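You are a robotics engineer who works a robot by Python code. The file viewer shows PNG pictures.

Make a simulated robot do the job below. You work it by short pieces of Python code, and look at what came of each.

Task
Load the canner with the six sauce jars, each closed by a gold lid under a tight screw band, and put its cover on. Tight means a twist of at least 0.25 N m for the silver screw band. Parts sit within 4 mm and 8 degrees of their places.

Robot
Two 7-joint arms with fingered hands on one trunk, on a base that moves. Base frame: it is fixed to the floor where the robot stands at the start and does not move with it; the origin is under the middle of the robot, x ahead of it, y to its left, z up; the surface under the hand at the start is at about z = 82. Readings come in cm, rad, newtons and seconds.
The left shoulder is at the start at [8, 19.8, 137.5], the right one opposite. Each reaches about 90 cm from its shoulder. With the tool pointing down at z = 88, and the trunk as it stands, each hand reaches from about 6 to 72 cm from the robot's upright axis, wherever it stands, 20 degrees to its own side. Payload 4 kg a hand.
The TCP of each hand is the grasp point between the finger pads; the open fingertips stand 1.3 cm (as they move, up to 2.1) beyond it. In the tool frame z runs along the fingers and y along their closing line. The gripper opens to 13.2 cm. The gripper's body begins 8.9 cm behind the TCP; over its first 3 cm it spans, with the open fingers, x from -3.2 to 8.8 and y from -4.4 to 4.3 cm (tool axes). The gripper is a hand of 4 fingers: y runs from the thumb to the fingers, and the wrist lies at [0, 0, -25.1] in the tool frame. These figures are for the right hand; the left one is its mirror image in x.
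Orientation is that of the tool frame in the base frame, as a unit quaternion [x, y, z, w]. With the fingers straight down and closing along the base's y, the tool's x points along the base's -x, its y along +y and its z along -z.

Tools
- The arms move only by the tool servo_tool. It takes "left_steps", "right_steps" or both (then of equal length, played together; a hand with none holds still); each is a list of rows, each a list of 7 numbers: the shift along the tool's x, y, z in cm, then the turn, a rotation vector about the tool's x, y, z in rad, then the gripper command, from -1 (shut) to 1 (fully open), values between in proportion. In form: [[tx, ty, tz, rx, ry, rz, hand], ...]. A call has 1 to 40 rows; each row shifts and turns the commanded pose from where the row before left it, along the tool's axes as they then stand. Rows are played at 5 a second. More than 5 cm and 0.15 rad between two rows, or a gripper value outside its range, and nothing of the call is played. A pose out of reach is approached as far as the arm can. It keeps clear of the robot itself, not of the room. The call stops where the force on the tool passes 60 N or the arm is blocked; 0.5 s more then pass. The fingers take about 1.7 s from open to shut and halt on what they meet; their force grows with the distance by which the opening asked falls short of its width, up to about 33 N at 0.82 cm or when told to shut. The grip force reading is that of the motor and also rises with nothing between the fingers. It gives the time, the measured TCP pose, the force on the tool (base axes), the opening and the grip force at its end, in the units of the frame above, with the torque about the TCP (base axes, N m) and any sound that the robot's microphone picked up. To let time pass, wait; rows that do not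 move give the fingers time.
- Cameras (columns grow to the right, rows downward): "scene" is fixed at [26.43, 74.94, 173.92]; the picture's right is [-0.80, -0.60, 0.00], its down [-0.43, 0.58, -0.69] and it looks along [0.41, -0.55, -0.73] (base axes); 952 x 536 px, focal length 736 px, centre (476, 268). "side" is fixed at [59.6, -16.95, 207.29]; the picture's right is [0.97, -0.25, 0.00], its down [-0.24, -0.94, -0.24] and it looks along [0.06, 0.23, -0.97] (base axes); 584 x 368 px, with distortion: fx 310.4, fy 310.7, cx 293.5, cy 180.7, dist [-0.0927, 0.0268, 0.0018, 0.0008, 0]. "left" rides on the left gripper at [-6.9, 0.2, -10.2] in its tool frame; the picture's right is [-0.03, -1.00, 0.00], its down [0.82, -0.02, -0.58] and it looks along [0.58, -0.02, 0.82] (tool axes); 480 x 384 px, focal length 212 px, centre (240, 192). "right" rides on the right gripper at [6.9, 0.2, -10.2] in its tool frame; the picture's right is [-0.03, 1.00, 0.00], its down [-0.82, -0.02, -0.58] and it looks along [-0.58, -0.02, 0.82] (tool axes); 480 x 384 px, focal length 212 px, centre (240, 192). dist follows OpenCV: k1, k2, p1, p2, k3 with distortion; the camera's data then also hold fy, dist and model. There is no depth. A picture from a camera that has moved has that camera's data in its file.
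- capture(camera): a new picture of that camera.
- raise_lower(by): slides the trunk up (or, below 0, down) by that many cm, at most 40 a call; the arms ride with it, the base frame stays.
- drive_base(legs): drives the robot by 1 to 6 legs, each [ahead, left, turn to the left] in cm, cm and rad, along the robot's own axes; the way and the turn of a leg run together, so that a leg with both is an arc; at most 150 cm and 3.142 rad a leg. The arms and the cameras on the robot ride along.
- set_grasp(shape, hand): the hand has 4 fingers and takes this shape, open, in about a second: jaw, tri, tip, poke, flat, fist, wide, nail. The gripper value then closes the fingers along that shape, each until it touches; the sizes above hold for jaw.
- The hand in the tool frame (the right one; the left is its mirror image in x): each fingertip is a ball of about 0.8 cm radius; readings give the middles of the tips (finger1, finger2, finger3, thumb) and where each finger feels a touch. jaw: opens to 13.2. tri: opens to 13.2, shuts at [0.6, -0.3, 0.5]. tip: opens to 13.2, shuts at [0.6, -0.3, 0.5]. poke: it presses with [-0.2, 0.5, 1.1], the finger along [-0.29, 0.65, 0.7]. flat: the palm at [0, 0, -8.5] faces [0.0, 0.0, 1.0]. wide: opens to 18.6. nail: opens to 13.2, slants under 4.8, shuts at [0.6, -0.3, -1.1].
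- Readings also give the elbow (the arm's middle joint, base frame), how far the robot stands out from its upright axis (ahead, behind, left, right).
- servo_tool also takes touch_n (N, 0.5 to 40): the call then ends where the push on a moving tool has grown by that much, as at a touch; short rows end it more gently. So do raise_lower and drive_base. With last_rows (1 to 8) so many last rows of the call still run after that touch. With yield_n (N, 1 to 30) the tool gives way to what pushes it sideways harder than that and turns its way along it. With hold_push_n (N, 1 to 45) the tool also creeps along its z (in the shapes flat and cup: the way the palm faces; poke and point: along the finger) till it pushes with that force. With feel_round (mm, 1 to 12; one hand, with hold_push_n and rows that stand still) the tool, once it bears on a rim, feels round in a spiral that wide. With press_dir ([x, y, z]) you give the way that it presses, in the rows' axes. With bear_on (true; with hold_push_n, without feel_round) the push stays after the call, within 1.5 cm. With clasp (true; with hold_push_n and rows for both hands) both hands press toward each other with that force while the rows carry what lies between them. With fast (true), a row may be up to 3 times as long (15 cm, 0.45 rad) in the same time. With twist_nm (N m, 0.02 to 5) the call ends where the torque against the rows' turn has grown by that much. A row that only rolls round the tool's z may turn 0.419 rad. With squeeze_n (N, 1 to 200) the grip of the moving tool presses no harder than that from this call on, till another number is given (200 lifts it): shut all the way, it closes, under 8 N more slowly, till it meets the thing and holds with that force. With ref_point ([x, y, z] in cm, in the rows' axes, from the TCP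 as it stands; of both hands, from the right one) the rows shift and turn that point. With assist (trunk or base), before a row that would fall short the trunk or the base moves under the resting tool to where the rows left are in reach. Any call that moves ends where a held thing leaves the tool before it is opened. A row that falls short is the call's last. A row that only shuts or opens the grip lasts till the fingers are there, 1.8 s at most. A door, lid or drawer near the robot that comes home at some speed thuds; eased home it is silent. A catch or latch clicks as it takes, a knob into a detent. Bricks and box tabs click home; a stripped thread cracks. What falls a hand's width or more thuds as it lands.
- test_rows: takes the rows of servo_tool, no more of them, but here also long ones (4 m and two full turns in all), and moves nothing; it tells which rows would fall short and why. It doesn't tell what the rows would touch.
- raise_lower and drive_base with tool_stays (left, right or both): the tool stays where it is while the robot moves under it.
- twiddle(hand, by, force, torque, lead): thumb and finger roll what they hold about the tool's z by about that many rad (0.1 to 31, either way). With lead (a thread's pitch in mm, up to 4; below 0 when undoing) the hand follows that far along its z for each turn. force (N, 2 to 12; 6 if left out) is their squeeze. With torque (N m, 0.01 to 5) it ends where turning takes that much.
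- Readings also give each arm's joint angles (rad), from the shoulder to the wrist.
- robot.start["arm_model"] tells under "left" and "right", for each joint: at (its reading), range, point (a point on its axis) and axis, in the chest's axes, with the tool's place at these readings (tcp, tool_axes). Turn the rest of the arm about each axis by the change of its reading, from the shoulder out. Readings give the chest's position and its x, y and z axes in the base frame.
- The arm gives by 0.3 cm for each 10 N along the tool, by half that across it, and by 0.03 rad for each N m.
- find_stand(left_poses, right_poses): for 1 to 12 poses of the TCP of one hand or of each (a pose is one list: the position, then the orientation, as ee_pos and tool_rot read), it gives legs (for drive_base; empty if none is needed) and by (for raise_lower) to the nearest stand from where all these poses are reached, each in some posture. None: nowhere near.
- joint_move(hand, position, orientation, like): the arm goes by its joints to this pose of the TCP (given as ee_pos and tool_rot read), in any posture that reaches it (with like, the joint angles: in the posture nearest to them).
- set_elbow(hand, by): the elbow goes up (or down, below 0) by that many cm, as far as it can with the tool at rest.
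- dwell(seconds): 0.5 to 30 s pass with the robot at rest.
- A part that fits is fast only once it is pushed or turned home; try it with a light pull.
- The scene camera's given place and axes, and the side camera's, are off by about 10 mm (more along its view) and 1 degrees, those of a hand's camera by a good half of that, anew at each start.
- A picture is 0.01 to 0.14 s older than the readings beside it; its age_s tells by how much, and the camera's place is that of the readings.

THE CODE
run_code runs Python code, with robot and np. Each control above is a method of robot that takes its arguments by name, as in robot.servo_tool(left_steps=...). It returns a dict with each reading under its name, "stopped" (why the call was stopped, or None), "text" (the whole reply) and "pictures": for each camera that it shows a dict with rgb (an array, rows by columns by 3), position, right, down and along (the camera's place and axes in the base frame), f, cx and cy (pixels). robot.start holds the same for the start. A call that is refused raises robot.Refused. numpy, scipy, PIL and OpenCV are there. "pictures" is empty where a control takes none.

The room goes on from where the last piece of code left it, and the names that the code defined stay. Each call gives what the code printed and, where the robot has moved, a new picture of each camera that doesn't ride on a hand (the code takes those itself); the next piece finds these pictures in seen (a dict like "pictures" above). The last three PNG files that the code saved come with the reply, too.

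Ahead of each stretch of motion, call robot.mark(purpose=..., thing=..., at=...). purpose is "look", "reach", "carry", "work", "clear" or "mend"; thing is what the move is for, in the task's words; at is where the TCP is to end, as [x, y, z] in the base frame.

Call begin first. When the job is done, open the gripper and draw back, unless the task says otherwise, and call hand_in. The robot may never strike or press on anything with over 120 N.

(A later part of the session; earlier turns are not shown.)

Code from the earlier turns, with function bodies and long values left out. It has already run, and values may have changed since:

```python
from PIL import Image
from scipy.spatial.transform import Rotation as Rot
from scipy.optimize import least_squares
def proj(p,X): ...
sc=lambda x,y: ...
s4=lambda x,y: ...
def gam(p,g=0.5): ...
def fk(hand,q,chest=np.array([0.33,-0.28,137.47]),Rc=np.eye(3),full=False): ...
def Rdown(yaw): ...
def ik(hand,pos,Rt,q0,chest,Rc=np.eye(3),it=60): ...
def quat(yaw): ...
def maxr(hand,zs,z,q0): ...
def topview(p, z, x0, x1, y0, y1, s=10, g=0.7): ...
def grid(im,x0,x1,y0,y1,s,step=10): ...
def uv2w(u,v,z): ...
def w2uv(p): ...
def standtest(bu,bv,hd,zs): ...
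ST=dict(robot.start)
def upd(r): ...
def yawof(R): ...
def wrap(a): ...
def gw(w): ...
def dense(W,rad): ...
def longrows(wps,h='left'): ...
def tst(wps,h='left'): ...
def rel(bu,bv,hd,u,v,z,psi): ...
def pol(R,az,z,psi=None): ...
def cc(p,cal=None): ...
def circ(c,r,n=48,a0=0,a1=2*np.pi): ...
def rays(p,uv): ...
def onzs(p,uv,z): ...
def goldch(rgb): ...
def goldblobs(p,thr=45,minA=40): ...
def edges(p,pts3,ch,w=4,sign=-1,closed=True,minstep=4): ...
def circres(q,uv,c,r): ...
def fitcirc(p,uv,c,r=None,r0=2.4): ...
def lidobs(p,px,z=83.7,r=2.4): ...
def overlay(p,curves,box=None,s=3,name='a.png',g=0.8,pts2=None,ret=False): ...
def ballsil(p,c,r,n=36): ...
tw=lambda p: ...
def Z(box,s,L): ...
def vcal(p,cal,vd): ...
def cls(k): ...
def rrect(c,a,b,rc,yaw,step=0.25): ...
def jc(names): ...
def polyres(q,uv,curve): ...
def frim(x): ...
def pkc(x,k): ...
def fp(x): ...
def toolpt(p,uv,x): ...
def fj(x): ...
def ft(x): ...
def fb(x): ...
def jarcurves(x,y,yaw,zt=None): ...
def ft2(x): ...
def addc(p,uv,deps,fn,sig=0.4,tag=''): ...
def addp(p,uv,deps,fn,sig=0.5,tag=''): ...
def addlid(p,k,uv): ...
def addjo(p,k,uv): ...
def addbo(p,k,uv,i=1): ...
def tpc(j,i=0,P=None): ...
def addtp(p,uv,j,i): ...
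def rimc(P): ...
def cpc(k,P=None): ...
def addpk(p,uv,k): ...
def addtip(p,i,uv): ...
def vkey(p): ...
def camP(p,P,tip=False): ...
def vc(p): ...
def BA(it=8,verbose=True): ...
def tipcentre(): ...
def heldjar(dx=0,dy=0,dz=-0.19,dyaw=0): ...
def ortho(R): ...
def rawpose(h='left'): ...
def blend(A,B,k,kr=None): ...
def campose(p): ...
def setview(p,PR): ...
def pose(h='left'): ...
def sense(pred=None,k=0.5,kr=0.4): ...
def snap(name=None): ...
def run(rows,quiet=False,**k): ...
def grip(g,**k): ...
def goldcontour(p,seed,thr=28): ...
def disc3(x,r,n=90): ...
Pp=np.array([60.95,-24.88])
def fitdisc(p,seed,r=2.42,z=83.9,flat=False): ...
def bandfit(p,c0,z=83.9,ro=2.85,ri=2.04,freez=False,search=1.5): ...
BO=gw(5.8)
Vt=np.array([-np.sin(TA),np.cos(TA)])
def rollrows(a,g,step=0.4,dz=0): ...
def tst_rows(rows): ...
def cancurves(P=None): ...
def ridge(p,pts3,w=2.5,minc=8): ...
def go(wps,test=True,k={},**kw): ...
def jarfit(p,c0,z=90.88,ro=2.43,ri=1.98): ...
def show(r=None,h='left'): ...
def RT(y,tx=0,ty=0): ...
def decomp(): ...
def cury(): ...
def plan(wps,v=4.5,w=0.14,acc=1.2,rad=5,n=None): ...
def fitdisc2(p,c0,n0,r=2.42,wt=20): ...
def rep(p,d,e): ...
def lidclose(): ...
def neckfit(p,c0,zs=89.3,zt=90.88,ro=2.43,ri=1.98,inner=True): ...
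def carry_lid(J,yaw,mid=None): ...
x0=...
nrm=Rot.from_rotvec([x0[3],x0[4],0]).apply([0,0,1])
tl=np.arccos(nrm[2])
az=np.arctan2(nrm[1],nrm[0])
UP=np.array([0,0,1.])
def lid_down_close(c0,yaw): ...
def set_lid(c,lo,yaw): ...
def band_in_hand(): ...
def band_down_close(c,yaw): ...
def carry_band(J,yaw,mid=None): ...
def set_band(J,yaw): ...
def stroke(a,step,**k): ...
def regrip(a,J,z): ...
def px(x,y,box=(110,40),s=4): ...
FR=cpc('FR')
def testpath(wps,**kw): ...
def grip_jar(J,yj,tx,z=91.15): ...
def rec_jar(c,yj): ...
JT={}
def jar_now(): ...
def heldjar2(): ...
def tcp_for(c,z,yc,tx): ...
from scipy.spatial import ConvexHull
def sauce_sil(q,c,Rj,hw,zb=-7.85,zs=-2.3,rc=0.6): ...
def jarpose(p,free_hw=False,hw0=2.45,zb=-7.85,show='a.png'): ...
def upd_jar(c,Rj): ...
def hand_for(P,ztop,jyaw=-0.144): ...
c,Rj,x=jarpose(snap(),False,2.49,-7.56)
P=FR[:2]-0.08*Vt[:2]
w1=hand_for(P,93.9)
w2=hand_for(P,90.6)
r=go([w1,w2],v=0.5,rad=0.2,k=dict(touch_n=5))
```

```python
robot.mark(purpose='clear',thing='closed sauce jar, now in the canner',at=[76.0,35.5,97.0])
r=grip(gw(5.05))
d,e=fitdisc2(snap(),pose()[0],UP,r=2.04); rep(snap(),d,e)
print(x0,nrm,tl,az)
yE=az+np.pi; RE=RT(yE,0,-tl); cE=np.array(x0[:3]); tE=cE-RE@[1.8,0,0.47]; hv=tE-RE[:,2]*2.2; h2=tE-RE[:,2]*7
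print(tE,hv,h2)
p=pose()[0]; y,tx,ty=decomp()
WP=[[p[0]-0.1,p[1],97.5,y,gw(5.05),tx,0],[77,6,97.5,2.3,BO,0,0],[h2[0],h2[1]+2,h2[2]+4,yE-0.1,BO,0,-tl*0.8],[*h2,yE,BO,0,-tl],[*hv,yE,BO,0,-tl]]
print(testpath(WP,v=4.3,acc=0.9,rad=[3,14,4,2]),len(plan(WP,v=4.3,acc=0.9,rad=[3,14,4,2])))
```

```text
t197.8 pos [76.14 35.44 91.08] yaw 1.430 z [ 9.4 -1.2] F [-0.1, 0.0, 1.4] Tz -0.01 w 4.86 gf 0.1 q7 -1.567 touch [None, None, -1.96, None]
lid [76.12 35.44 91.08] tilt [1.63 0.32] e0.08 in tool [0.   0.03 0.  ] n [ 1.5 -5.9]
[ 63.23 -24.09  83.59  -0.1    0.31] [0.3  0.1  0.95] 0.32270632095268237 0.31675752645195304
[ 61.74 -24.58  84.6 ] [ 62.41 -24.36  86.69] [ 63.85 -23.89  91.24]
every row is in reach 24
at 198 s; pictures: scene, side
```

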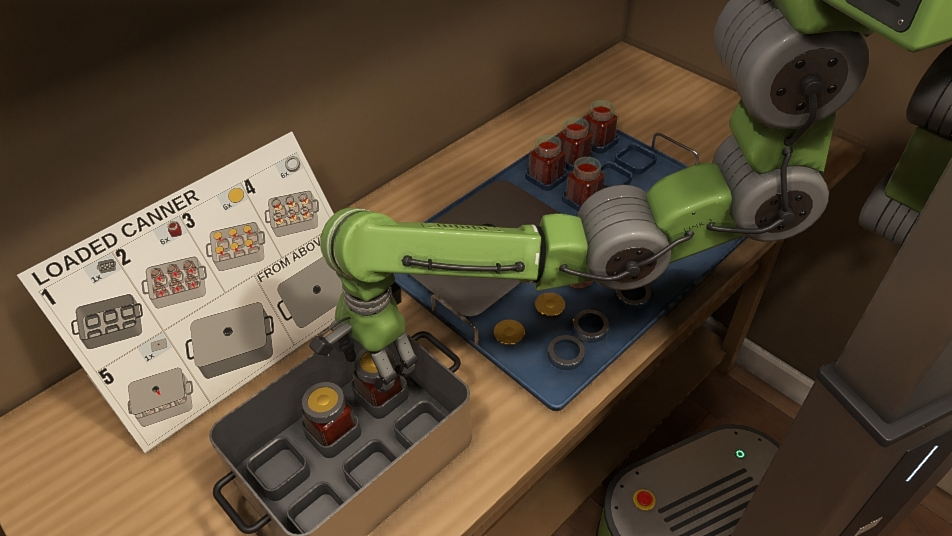

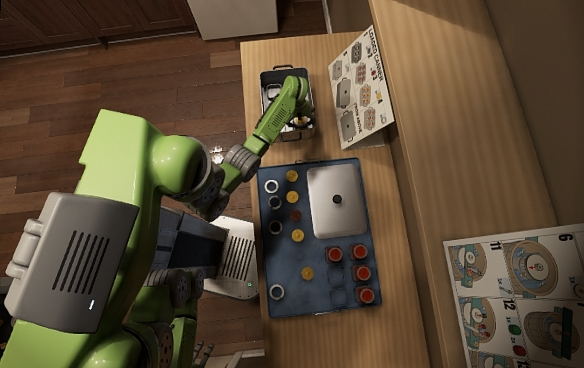

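```python
robot.mark(purpose='reach',thing='gold lid that leans on its post',at=[float(x) for x in tE])
r=go(WP,v=4.3,acc=0.9,rad=[3,14,4,2],k=dict(squeeze_n=12))
d,e=fitdisc2(snap(),cE,np.array(nrm),wt=3); rep(snap(),d,e)
overlay(snap(),[disc3(d,2.42)],None,2.5,'a.png',0.7)
```

```text
t203.7 pos [ 62.45 -24.37  86.65] yaw 3.457 z [-30.   -9.8] F [0.0, 0.1, 0.1] Tz -0.01 w 5.72 gf 0.1 q7 1.77 touch None
lid [ 63.3  -24.21  83.57] tilt [-5.53 18.51] e0.09 in tool [1.79 0.11 2.66] n [0.9 0.5]
at 204 s; pictures: scene, side, a.png
```

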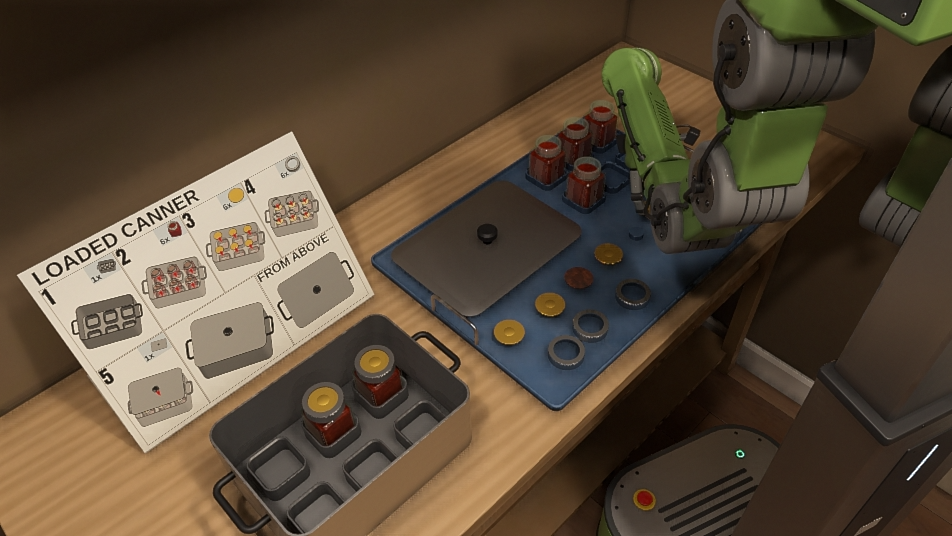

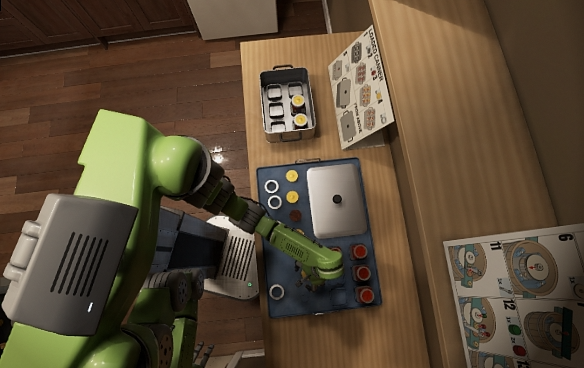

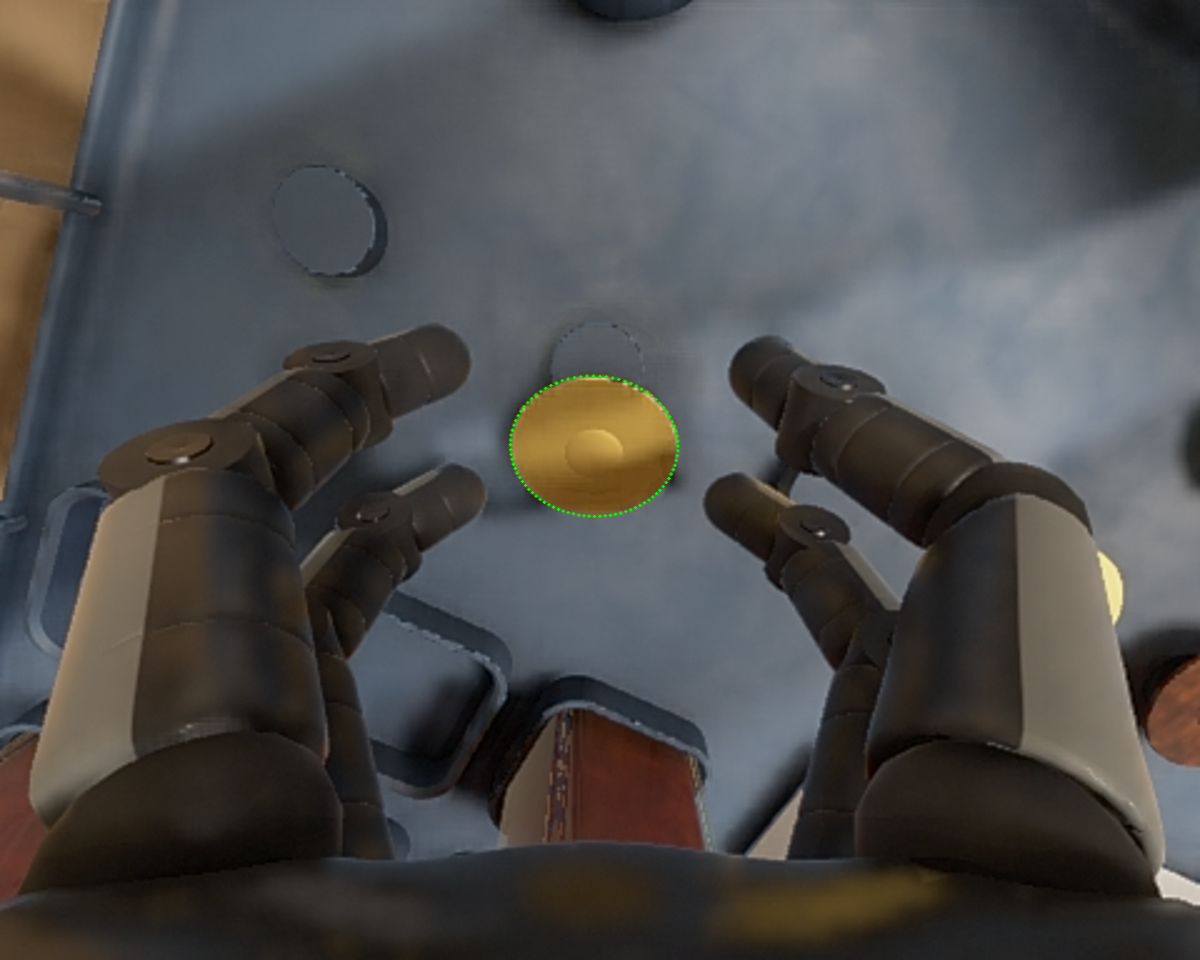

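```python
p,R=pose(); t=R.T@(d[:3]-p); s=t-[1.85,-0.02,0.44]
rows=[[float(s[0]),float(s[1]),0.6,0,0,0,BO],[0,0,0.6,0,0,0,BO],[0,0,0.5,0,0,0,gw(5.6)],[0,0,0.3,0,0,0,gw(5.5)],[0,0,float(s[2]-2.0),0,0,0,gw(5.5)]]
r=run(rows,touch_n=2)
d,e=fitdisc2(snap(),d[:3],np.array(nrm),wt=3); rep(snap(),d,e); print(r['left_fingertips'])
overlay(snap(),[disc3(d,2.42)],(150,110,330,260),6,'a.png',0.7)
```

```text
t205.5 pos [ 61.88 -24.67  84.68] yaw 3.453 z [-29.7  -9.6] F [0.4, 0.2, 2.4] Tz -0.02 w 5.58 gf 0.0 q7 1.848 touch [None, 1.44, None, None]
   > stopped in row 5 (left hand): the force on the tool changed by as much as was asked; the commanded pose now lies on the row's line
lid [ 63.44 -24.17  83.53] tilt [-5.44 17.71] e0.10 in tool [ 1.91 -0.    0.59] n [0.3 0.3]
[[-1.82, 3.65, 0.51], [1.82, 3.62, 0.54], [1.84, -3.66, 0.54], [-1.75, -3.49, 0.46]]
at 206 s; pictures: scene, side, a.png
```

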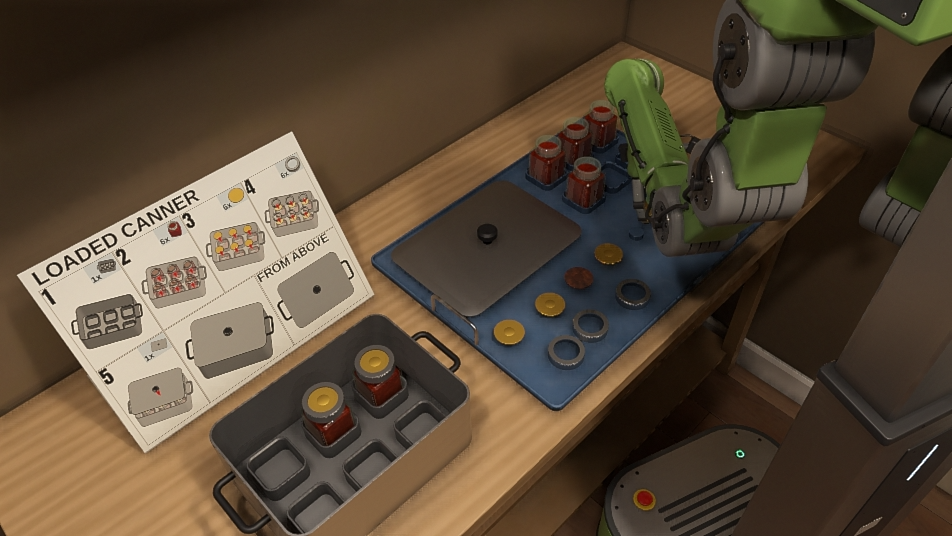

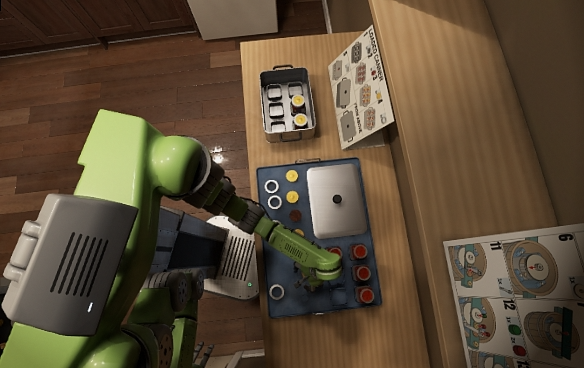

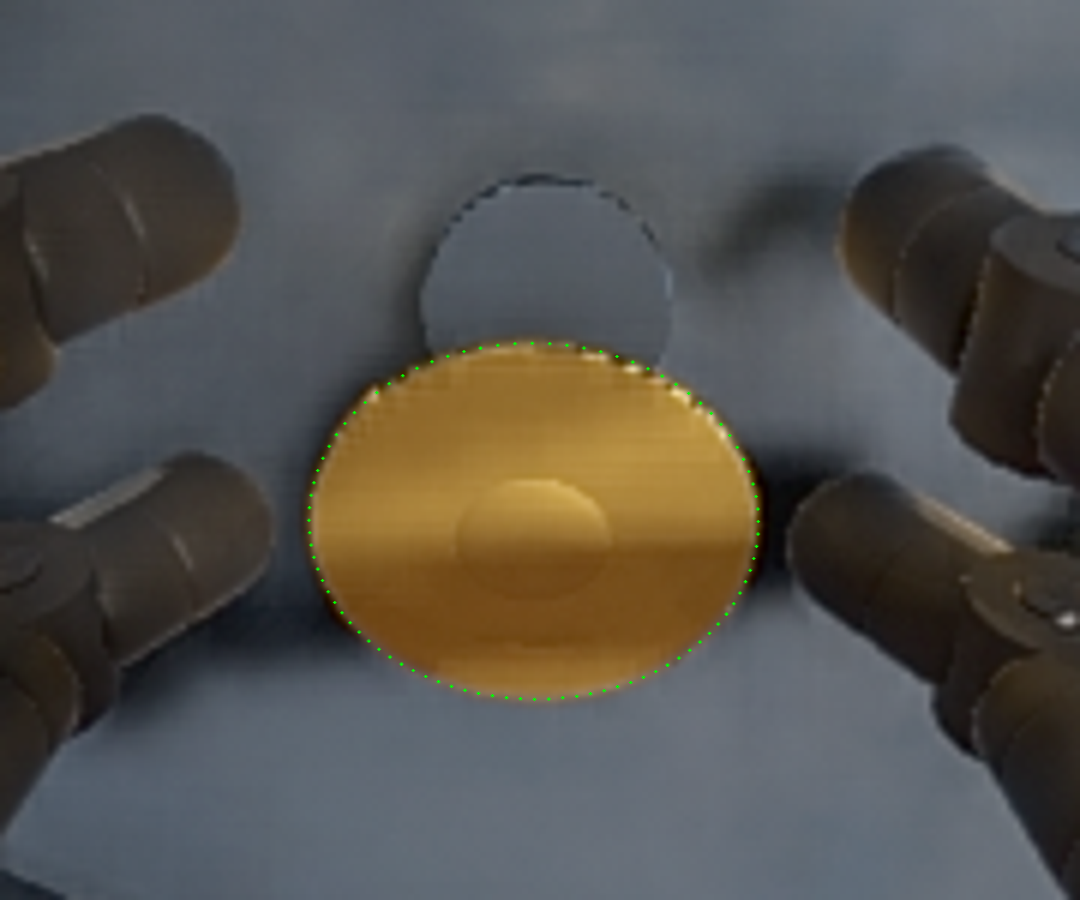

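```python
r=run([[0.03,0,-0.04,0,0,0,gw(5.1)],[0,0,0,0,0,0,gw(4.5)]],squeeze_n=3)
d,e=fitdisc2(snap(),d[:3],np.array(nrm),wt=3); rep(snap(),d,e); print(r['left_fingertips'],r.get('left_touch'))
overlay(snap(),[disc3(d,2.42)],(150,110,330,260),6,'a.png',0.7)
```

```text
t206.6 pos [ 61.91 -24.66  84.71] yaw 3.453 z [-29.7  -9.6] F [0.7, 0.7, 0.6] Tz 0.0 w 4.5 gf 0.1 q7 1.845 touch [None, 0.59, 1.09, None]
lid [ 63.47 -24.14  83.45] tilt [-5.64 16.83] e0.11 in tool [ 1.96 -0.02  0.69] n [-0.5 -0.2]
[[-1.71, 2.93, 0.5], [1.79, 3.11, 0.45], [1.88, -3.26, 0.48], [-1.82, -3.07, 0.49]] [None, [1.93, 2.41, 0.59], [2.13, -2.88, 1.09], None]
at 207 s; pictures: scene, side, a.png
```

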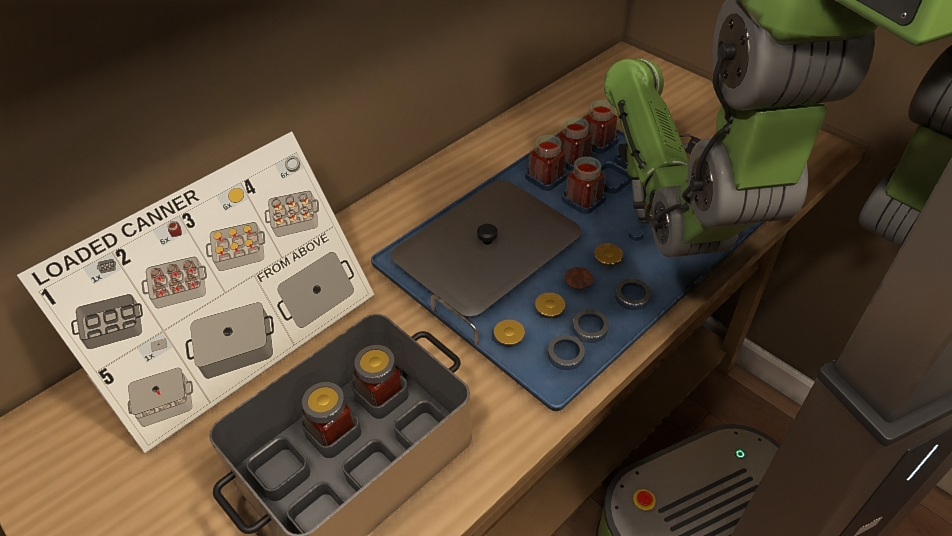

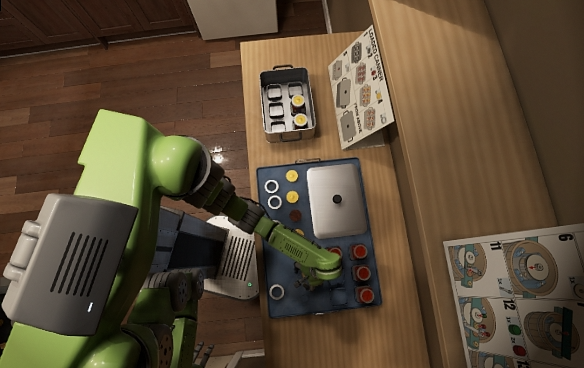

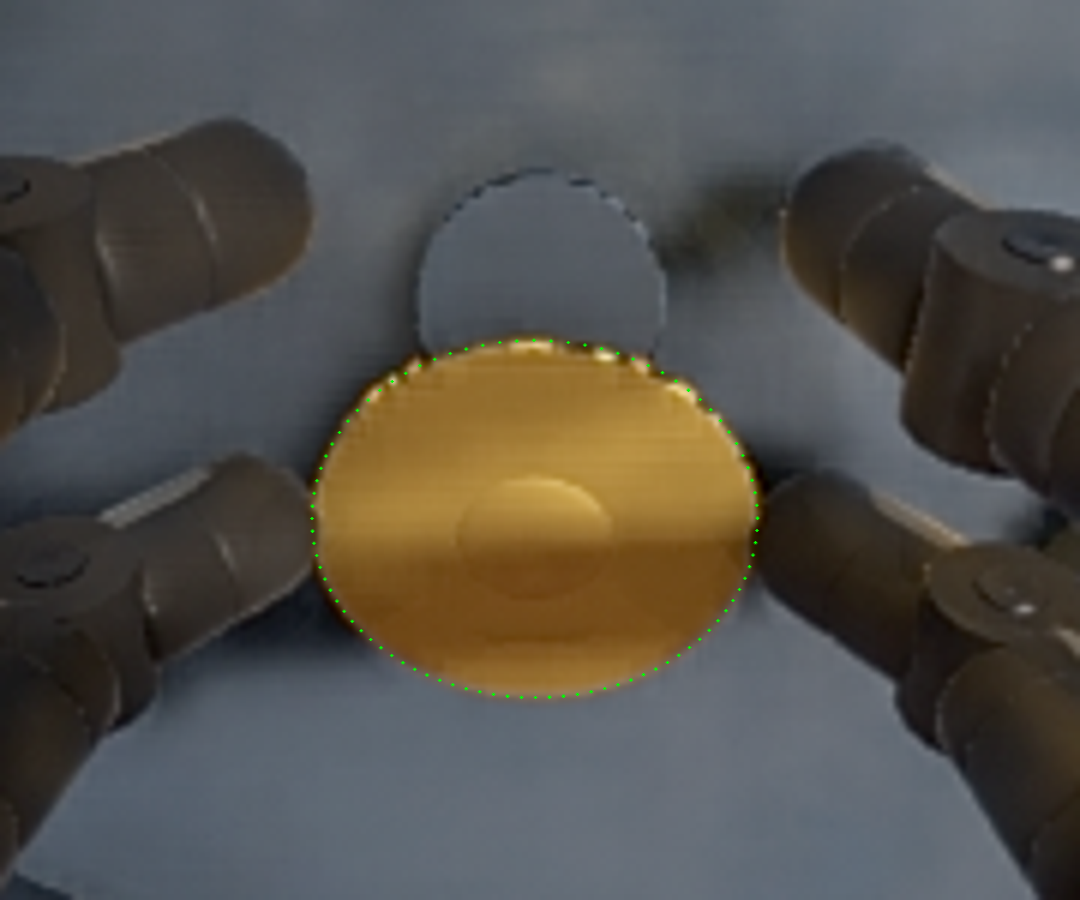

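```python
GP=gw(4.1)
r=run([[0,0,0,0,0,0,GP]],squeeze_n=2.5)
d,e=fitdisc2(snap(),d[:3],np.array(nrm),wt=3); rep(snap(),d,e); print(r['left_fingertips'],r.get('left_touch'))
overlay(snap(),[disc3(d,2.42)],(150,110,330,260),6,'a.png',0.7)
```

```text
t207.6 pos [ 61.91 -24.66  84.72] yaw 3.453 z [-29.7  -9.6] F [-0.4, 0.9, 1.0] Tz 0.04 w 4.27 gf 0.1 q7 1.845 touch [None, 0.67, 0.78, None]
lid [ 63.47 -24.18  83.42] tilt [-4.68 16.67] e0.11 in tool [1.96 0.02 0.72] n [-0.9  0.7]
[[-1.79, 2.81, 0.42], [1.79, 3.11, 0.45], [1.81, -3.08, 0.64], [-1.84, -2.79, 0.46]] [None, [1.93, 2.37, 0.67], [1.94, -2.55, 0.78], None]
at 208 s; pictures: scene, side, a.png
```

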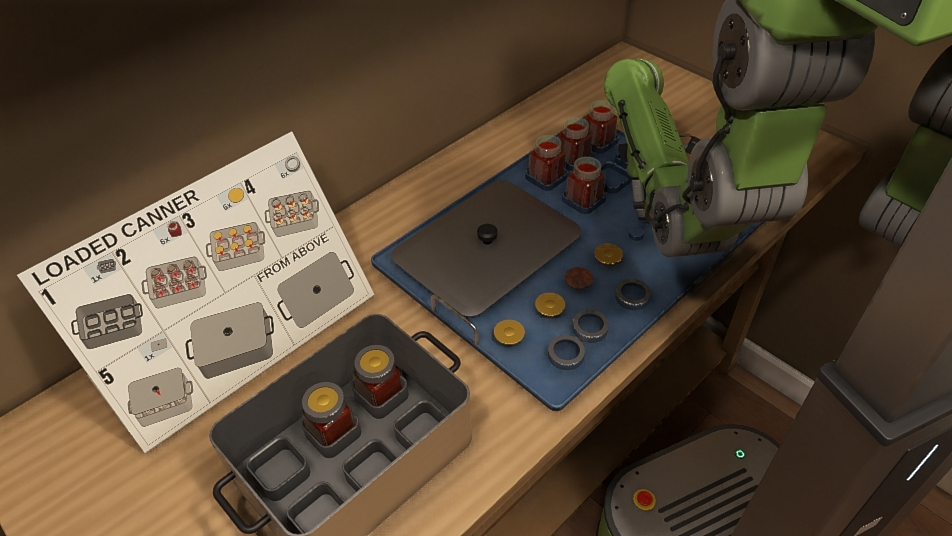

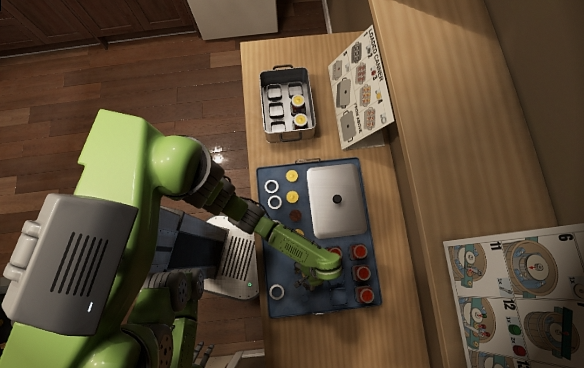

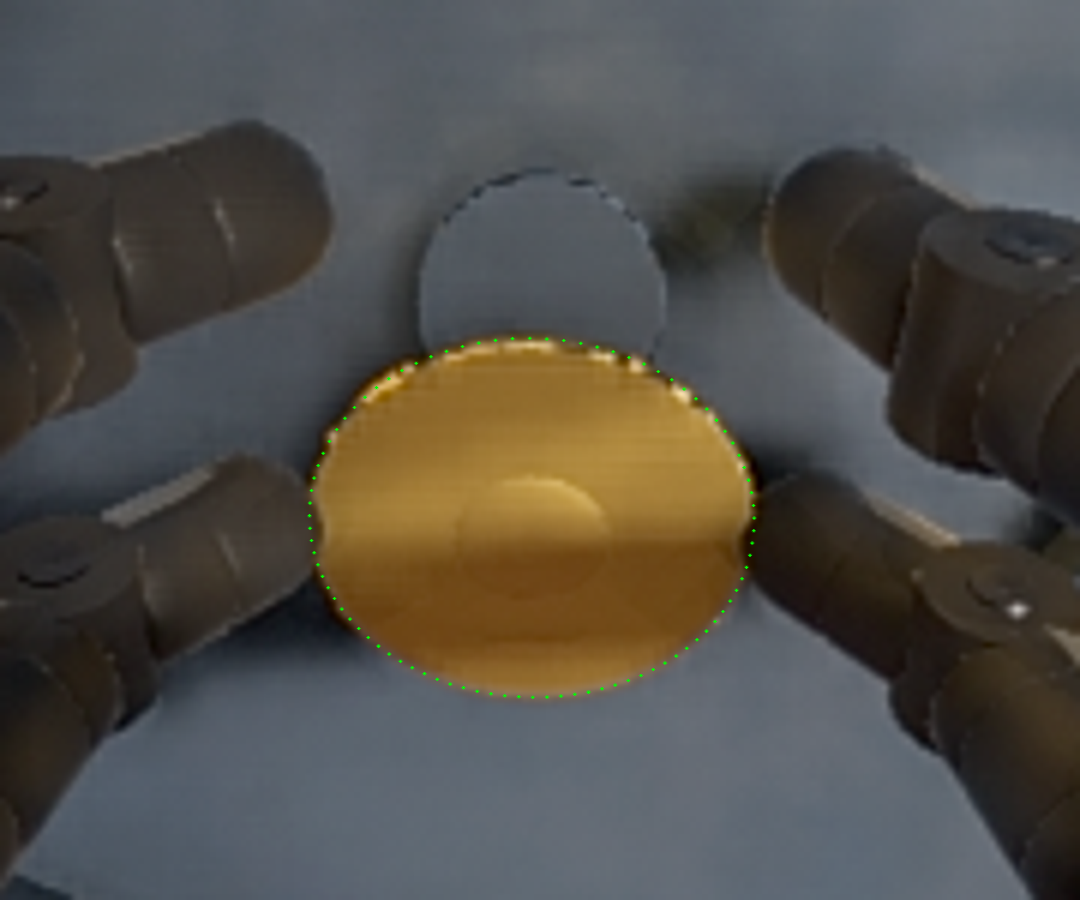

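```python
Pm=onzs(vc(snap()),np.array([[150+543.5/6-0.5,110+292/6-0.5]]),83.66)[0]; print(Pm,Pp)
p,R=pose(); lo=R.T@(d[:3]-p); y=cury()
robot.mark(purpose='mend',thing='gold lid that slid off its post, back onto the post',at=[62.8,-24.3,84.7])
def at_lid(c,ty): t=np.array(c)-RT(y,0,ty)@lo; return [t[0],t[1],t[2],y,GP,0,ty]
r=go([at_lid([d[0],d[1],d[2]+0.45],-0.2),at_lid([d[0]-0.2,d[1]-0.05,84.35],-0.02)],v=0.8,w=0.07,acc=0.3,rad=0.3)
p,R=pose(); d,e=fitdisc2(snap(),p+R@lo,UP,wt=3); rep(snap(),d,e); print(r['left_fingertips'],r.get('left_touch'))
overlay(snap(),[disc3(d,2.42),circ(Pm,1.27,40)],(150,110,330,260),6,'a.png',0.7)
```

```text
[ 60.89 -24.98  83.66] [ 60.95 -24.88]
t209.2 pos [ 61.4  -24.84  85.07] yaw 3.454 z [-1.8 -0.7] F [-0.3, -0.1, 0.5] Tz -0.01 w 4.12 gf 0.0 q7 2.044 touch None
lid [ 63.48 -24.72  83.51] tilt [ 0.45 17.02] e0.09 in tool [2.05 0.52 1.52] n [14.8  5.6]
[[-1.79, 2.81, 0.42], [1.78, 2.85, 0.47], [1.79, -2.75, 0.49], [-1.84, -2.79, 0.46]] None
at 209 s; pictures: scene, side, a.png
```

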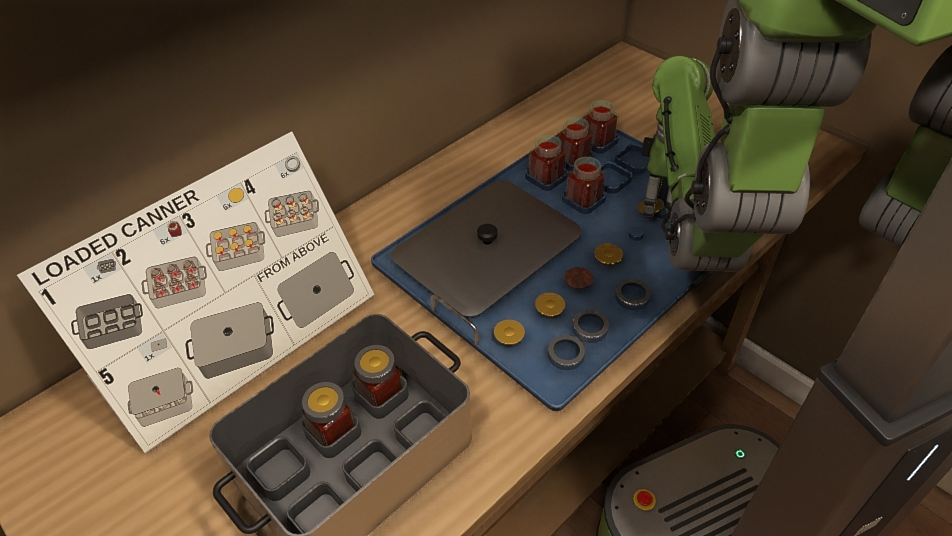

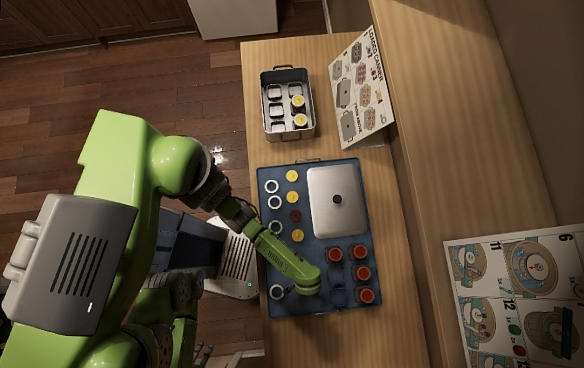

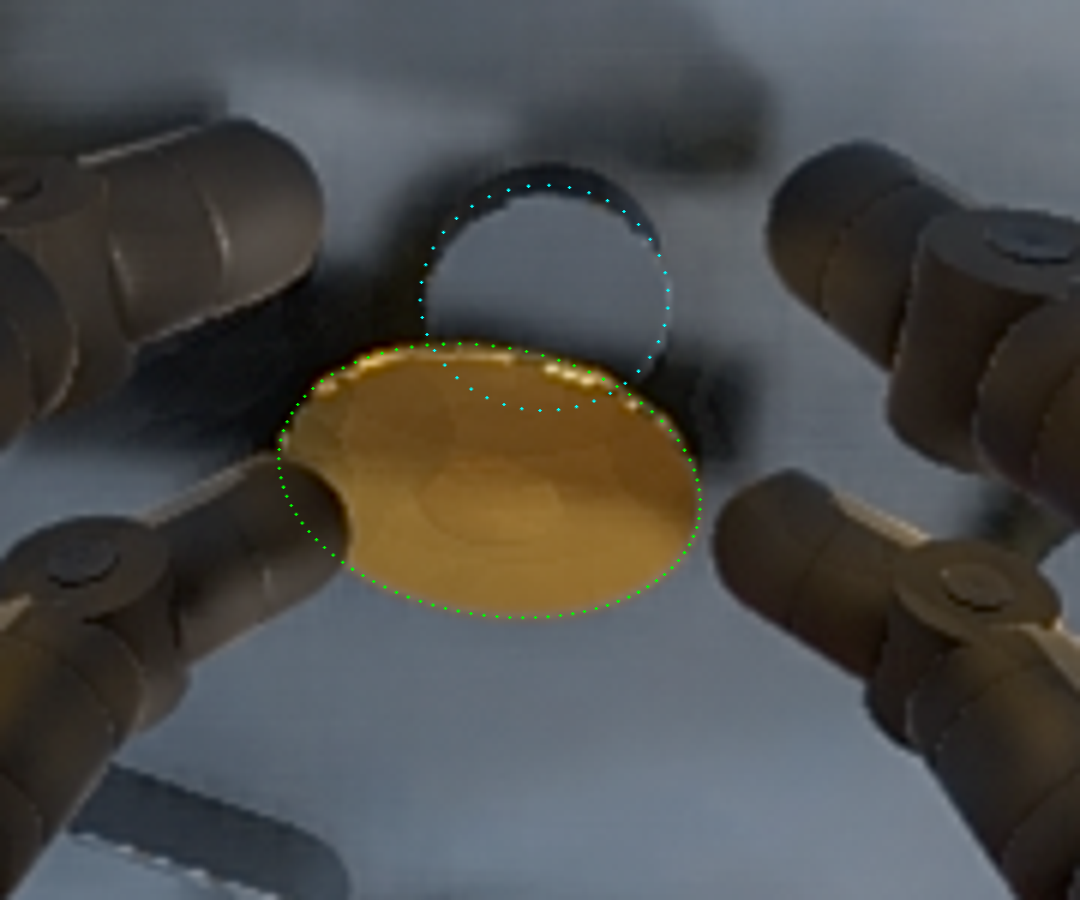

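```python
Pp=np.array([60.95,-24.95]); azp=np.radians(4.5); es=np.array([np.cos(azp),np.sin(azp)]); yP=azp+np.pi/2
from scipy.optimize import brentq
def ball_s(th,h=1.08,t=0.25,zb=0.85):
    sl=1.27+h/np.tan(th); ph=np.linspace(0,np.pi/2,400); e1=np.array([-np.cos(th),np.sin(th)]); n=np.array([np.sin(th),np.cos(th)])
    pts=[np.c_[np.array([sl,0])+np.outer(2.42*(1-np.cos(ph)),e1)+n*tt,2.42*np.sin(ph)] for tt in (0,t)]; P=np.vstack(pts)
    f=lambda s:np.linalg.norm(P-[s,zb,1.8],axis=1).min()-0.81
    cen=np.array([sl,0])+2.42*e1+n*t
    return brentq(f,cen[0]+1.3,cen[0]+5),cen,2.42-h/np.sin(th)
for th in (17,20,24,28,32,36,38,42): print(th,ball_s(np.radians(th)))
s0=ball_s(np.radians(17))[0]+0.45-3.7; c0=Pp+es*s0; print(s0,c0)
robot.mark(purpose='mend',thing='gold lid that slid off its post, pushed back onto the post',at=[float(c0[0]),float(c0[1]),84.1])
p=pose()[0]
r=go([[p[0],p[1],86.2,3.40,gw(5.0),0,0],[c0[0],c0[1],86.2,yP+0.05,BO,0,0],[c0[0],c0[1],85.6,yP,BO,0,0]],v=1.2,w=0.145,acc=0.8,rad=0.3,k=dict(squeeze_n=12))
d,e=fitdisc2(snap(),d[:3],Rot.from_rotvec([d[3],d[4],0]).apply([0,0,1]),wt=3); rep(snap(),d,e)
overlay(snap(),[disc3(d,2.42),circ([*Pp,83.68],1.27,40)],(130,90,350,260),5,'a.png',0.7)
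```

```text
17 (4.974759229760193, array([2.56, 0.95]), np.float64(-1.27392790941993))
20 (4.446358013575221, array([2.05, 1.06]), np.float64(-0.7377087521761347))
24 (3.952772470514213, array([1.59, 1.21]), np.float64(-0.23528080242017735))
28 (3.6052206077848847, array([1.28, 1.36]), np.float64(0.11954117435532607))
32 (3.348697251831396, array([1.08, 1.49]), np.float64(0.3819536920161526))
36 (3.1527394147839183, array([0.95, 1.62]), np.float64(0.5825942539595936))
38 (3.071432547220623, array([0.9 , 1.69]), np.float64(0.6657892148786364))
42 (2.934204316544193, array([0.84, 1.81]), np.float64(0.8059653261462225))
1.7247592297601928 [ 62.67 -24.81]
t212.5 pos [ 62.62 -24.79  85.63] yaw 1.650 z [-0.2  0.1] F [-0.2, -0.3, -0.3] Tz 0.01 w 5.74 gf 0.1 q7 0.244 touch None
lid [ 63.41 -24.78  83.53] tilt [-1.93 17.9 ] e0.09 in tool [ 0.05 -0.8   2.1 ] n [ -0.6 -17.6]
at 213 s; pictures: scene, side, a.png
```

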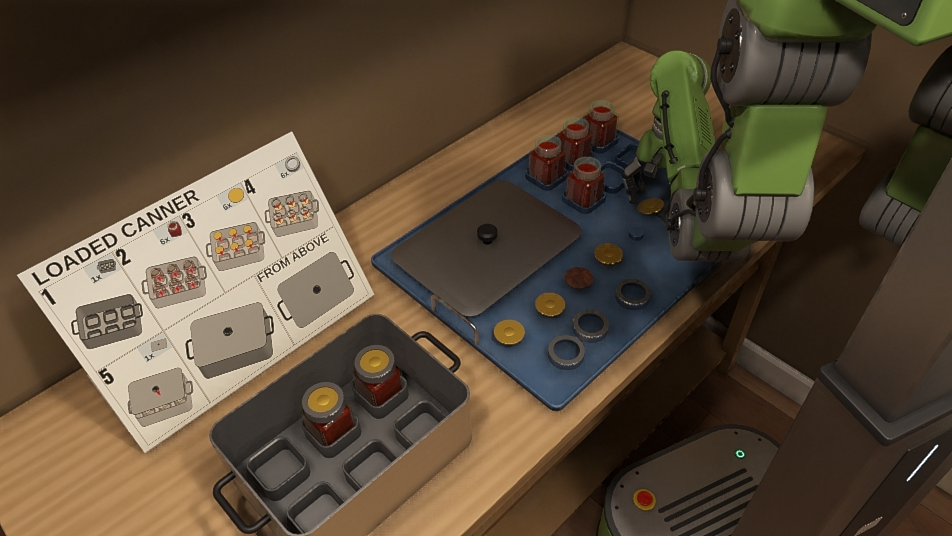

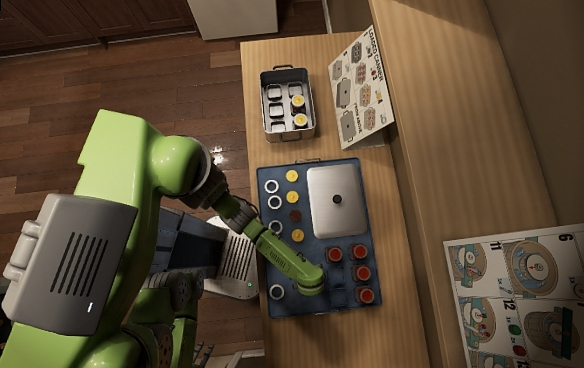

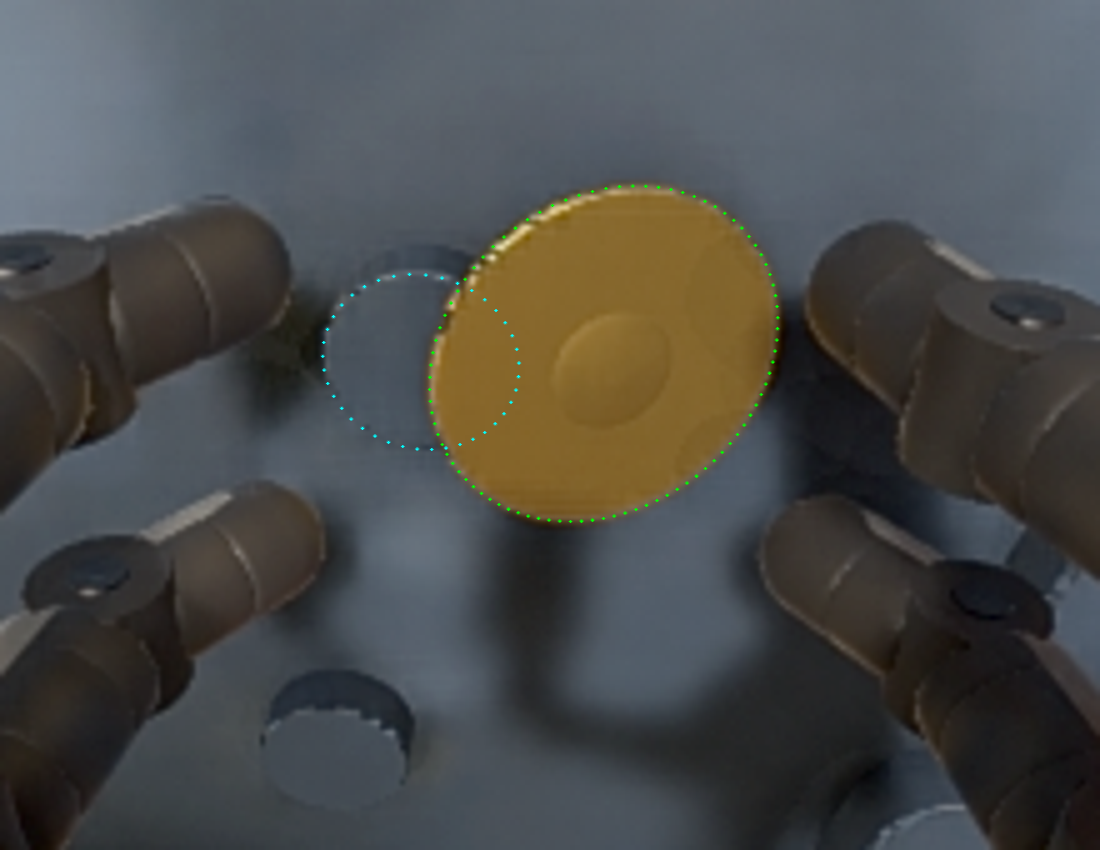

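```python
c1=Pp+es*(-0.53)
r=go([[c0[0],c0[1],84.11,yP,BO],[c1[0],c1[1],84.11,yP,BO]],v=0.4,acc=0.3,rad=0.15,k=dict(touch_n=4))
d,e=fitdisc2(snap(),np.r_[Pp+es*0.95,84.2],np.r_[es*np.sin(0.6),np.cos(0.6)],wt=3); rep(snap(),d,e); print((d[:2]-Pp)@es)
overlay(snap(),[disc3(d,2.42),circ([*Pp,83.68],1.27,40)],(130,90,350,260),5,'a.png',0.7)
```

```text
t215.0 pos [ 60.41 -25.01  84.09] yaw 1.651 z [-0.  -0.1] F [0.2, 0.1, 0.1] Tz 0.02 w 5.83 gf 0.1 q7 0.34 touch [None, None, 0.97, 1.09]
lid [ 62.12 -24.89  83.88] tilt [-3.92 30.7 ] e0.12 in tool [ 0.01 -1.71  0.21] n [ -1.3 -29.4]
1.1728356380979688
at 215 s; pictures: scene, side, a.png
```

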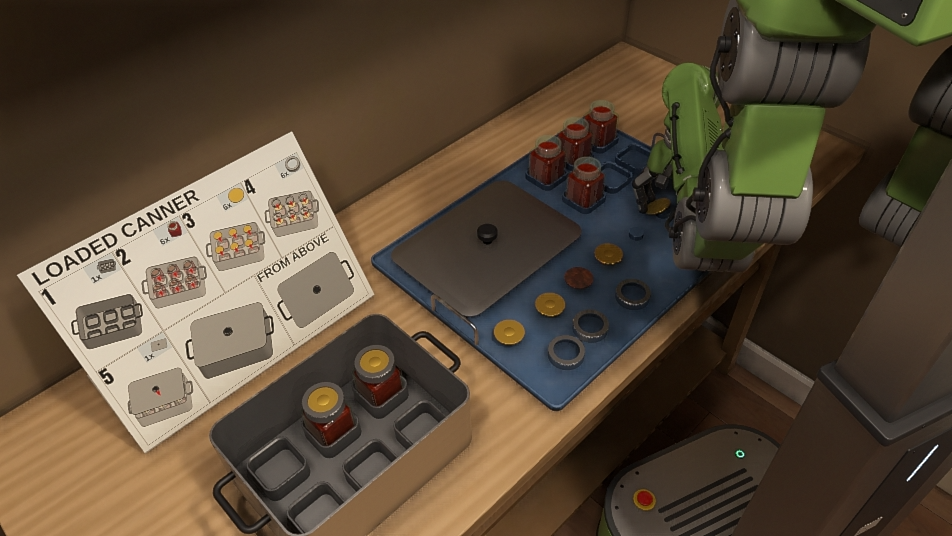

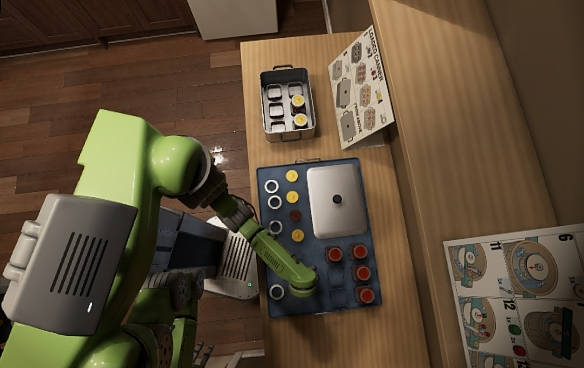

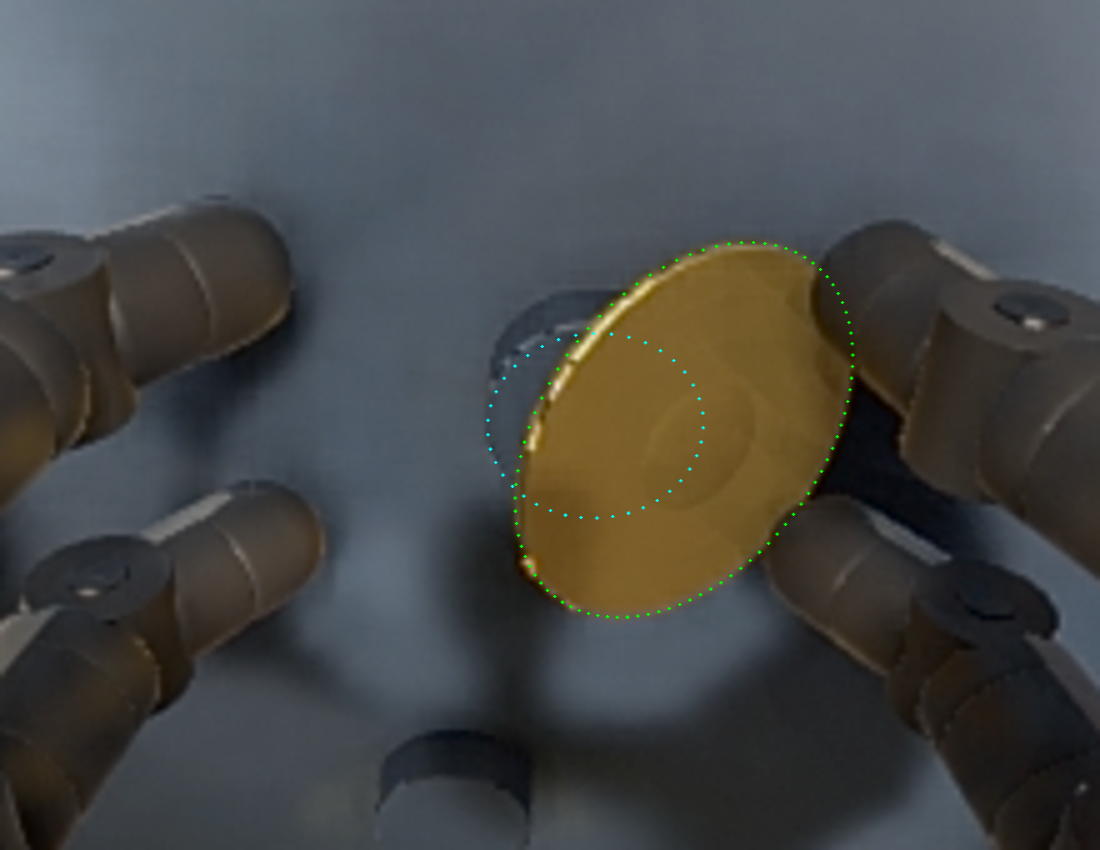

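```python
c1=Pp+es*(-0.95)
r=go([[c1[0],c1[1],84.08,yP,BO]],v=0.2,acc=0.3,k=dict(touch_n=4))
d,e=fitdisc2(snap(),np.r_[Pp+es*0.9,84.1],np.r_[es*np.sin(0.68),np.cos(0.68)],wt=3); rep(snap(),d,e); th=np.hypot(d[3],d[4])
print((d[:2]-Pp)@es, (1.27-(d[:2]-Pp)@es)*np.cos(th)+(d[2]-83.68)*np.sin(th))
overlay(snap(),[disc3(d,2.42),circ([*Pp,83.68],1.27,40)],(130,90,350,260),5,'a.png',0.7)
```

```text
t216.2 pos [ 60.01 -25.05  84.11] yaw 1.650 z [ 0.1 -0. ] F [1.0, 0.0, 0.6] Tz -0.03 w 5.78 gf 0.1 q7 0.342 touch [None, None, 0.98, 0.93]
lid [ 61.81 -25.01  84.23] tilt [-3.79 40.04] e0.09 in tool [ 0.1  -1.79 -0.13] n [ -0.5 -37. ]
0.8531490057022202 0.6751274838940393
at 216 s; pictures: scene, side, a.png
```

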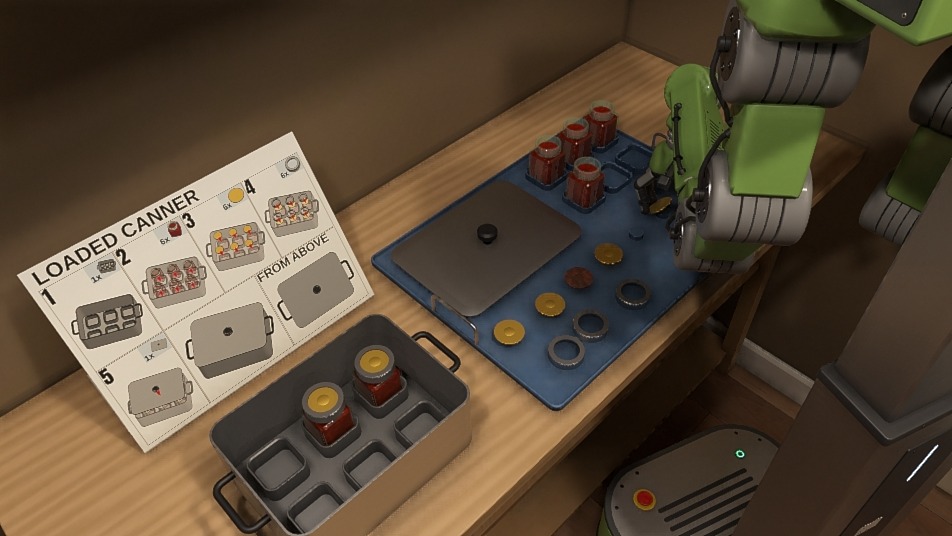

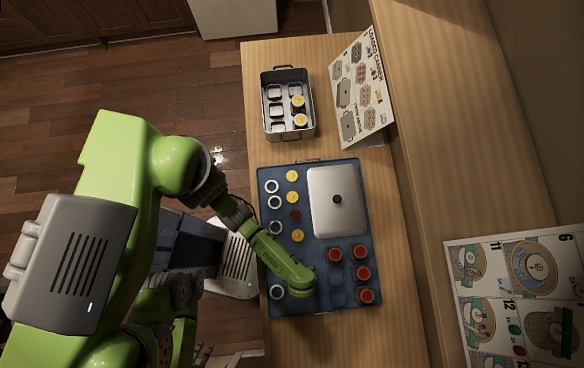

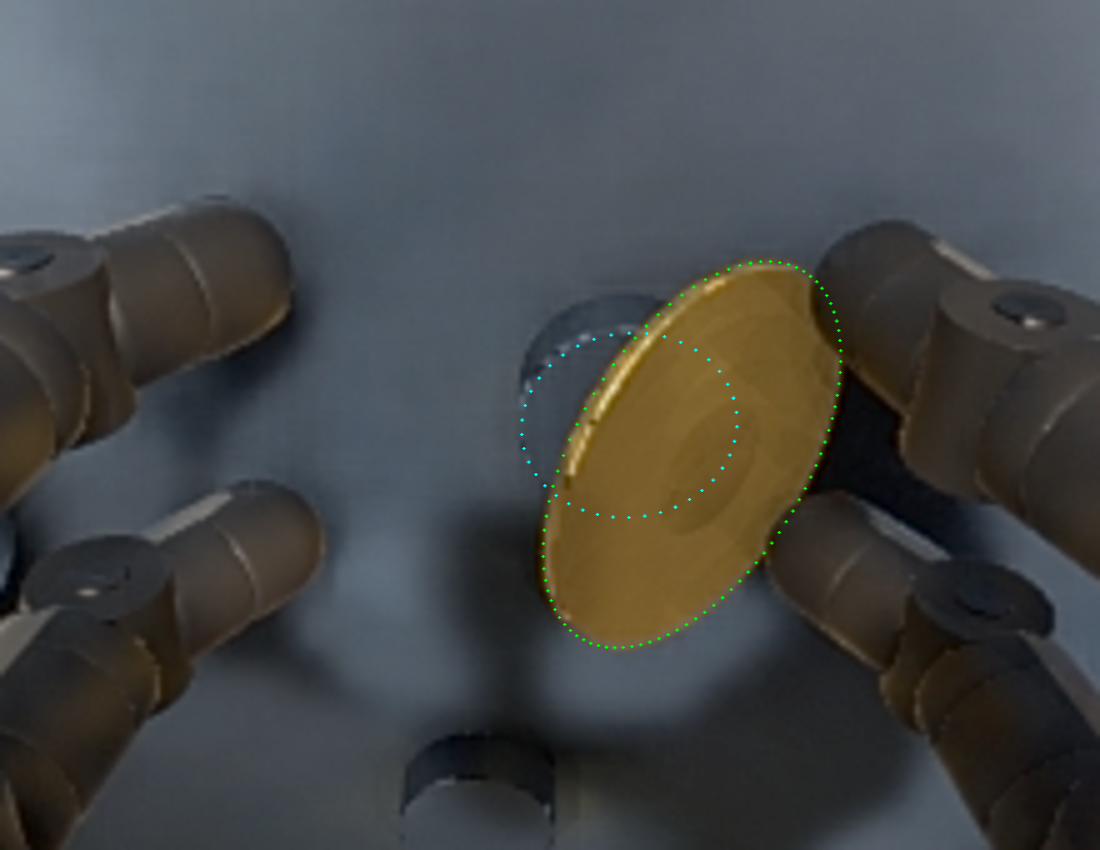

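```python
ca=Pp+es*(-0.85); cb=Pp+es*(-0.7); cc_=Pp+es*(0.55)
r=go([[*ca,84.45,yP,BO],[*cb,84.85,yP,BO],[*cc_,85.0,yP,BO]],v=0.22,acc=0.3,rad=0.2)
d,e=fitdisc2(snap(),np.r_[Pp+es*0.6,83.96],UP,wt=3); rep(snap(),d,e); print((d[:2]-Pp)@es)
overlay(snap(),[disc3(d,2.42),circ([*Pp,83.68],1.27,40)],(130,90,350,260),5,'a.png',0.7)
```

```text
t218.6 pos [ 61.46 -24.88  85.  ] yaw 1.650 z [-0.  -0.1] F [-0.3, -0.4, 0.7] Tz -0.01 w 5.82 gf 0.0 q7 0.288 touch None
lid [ 61.49 -25.09  83.93] tilt [-1.46 -0.55] e0.08 in tool [ 0.21 -0.01  1.07] n [-1.5  0.4]
0.5248354300418723
at 219 s; pictures: scene, side, a.png
```

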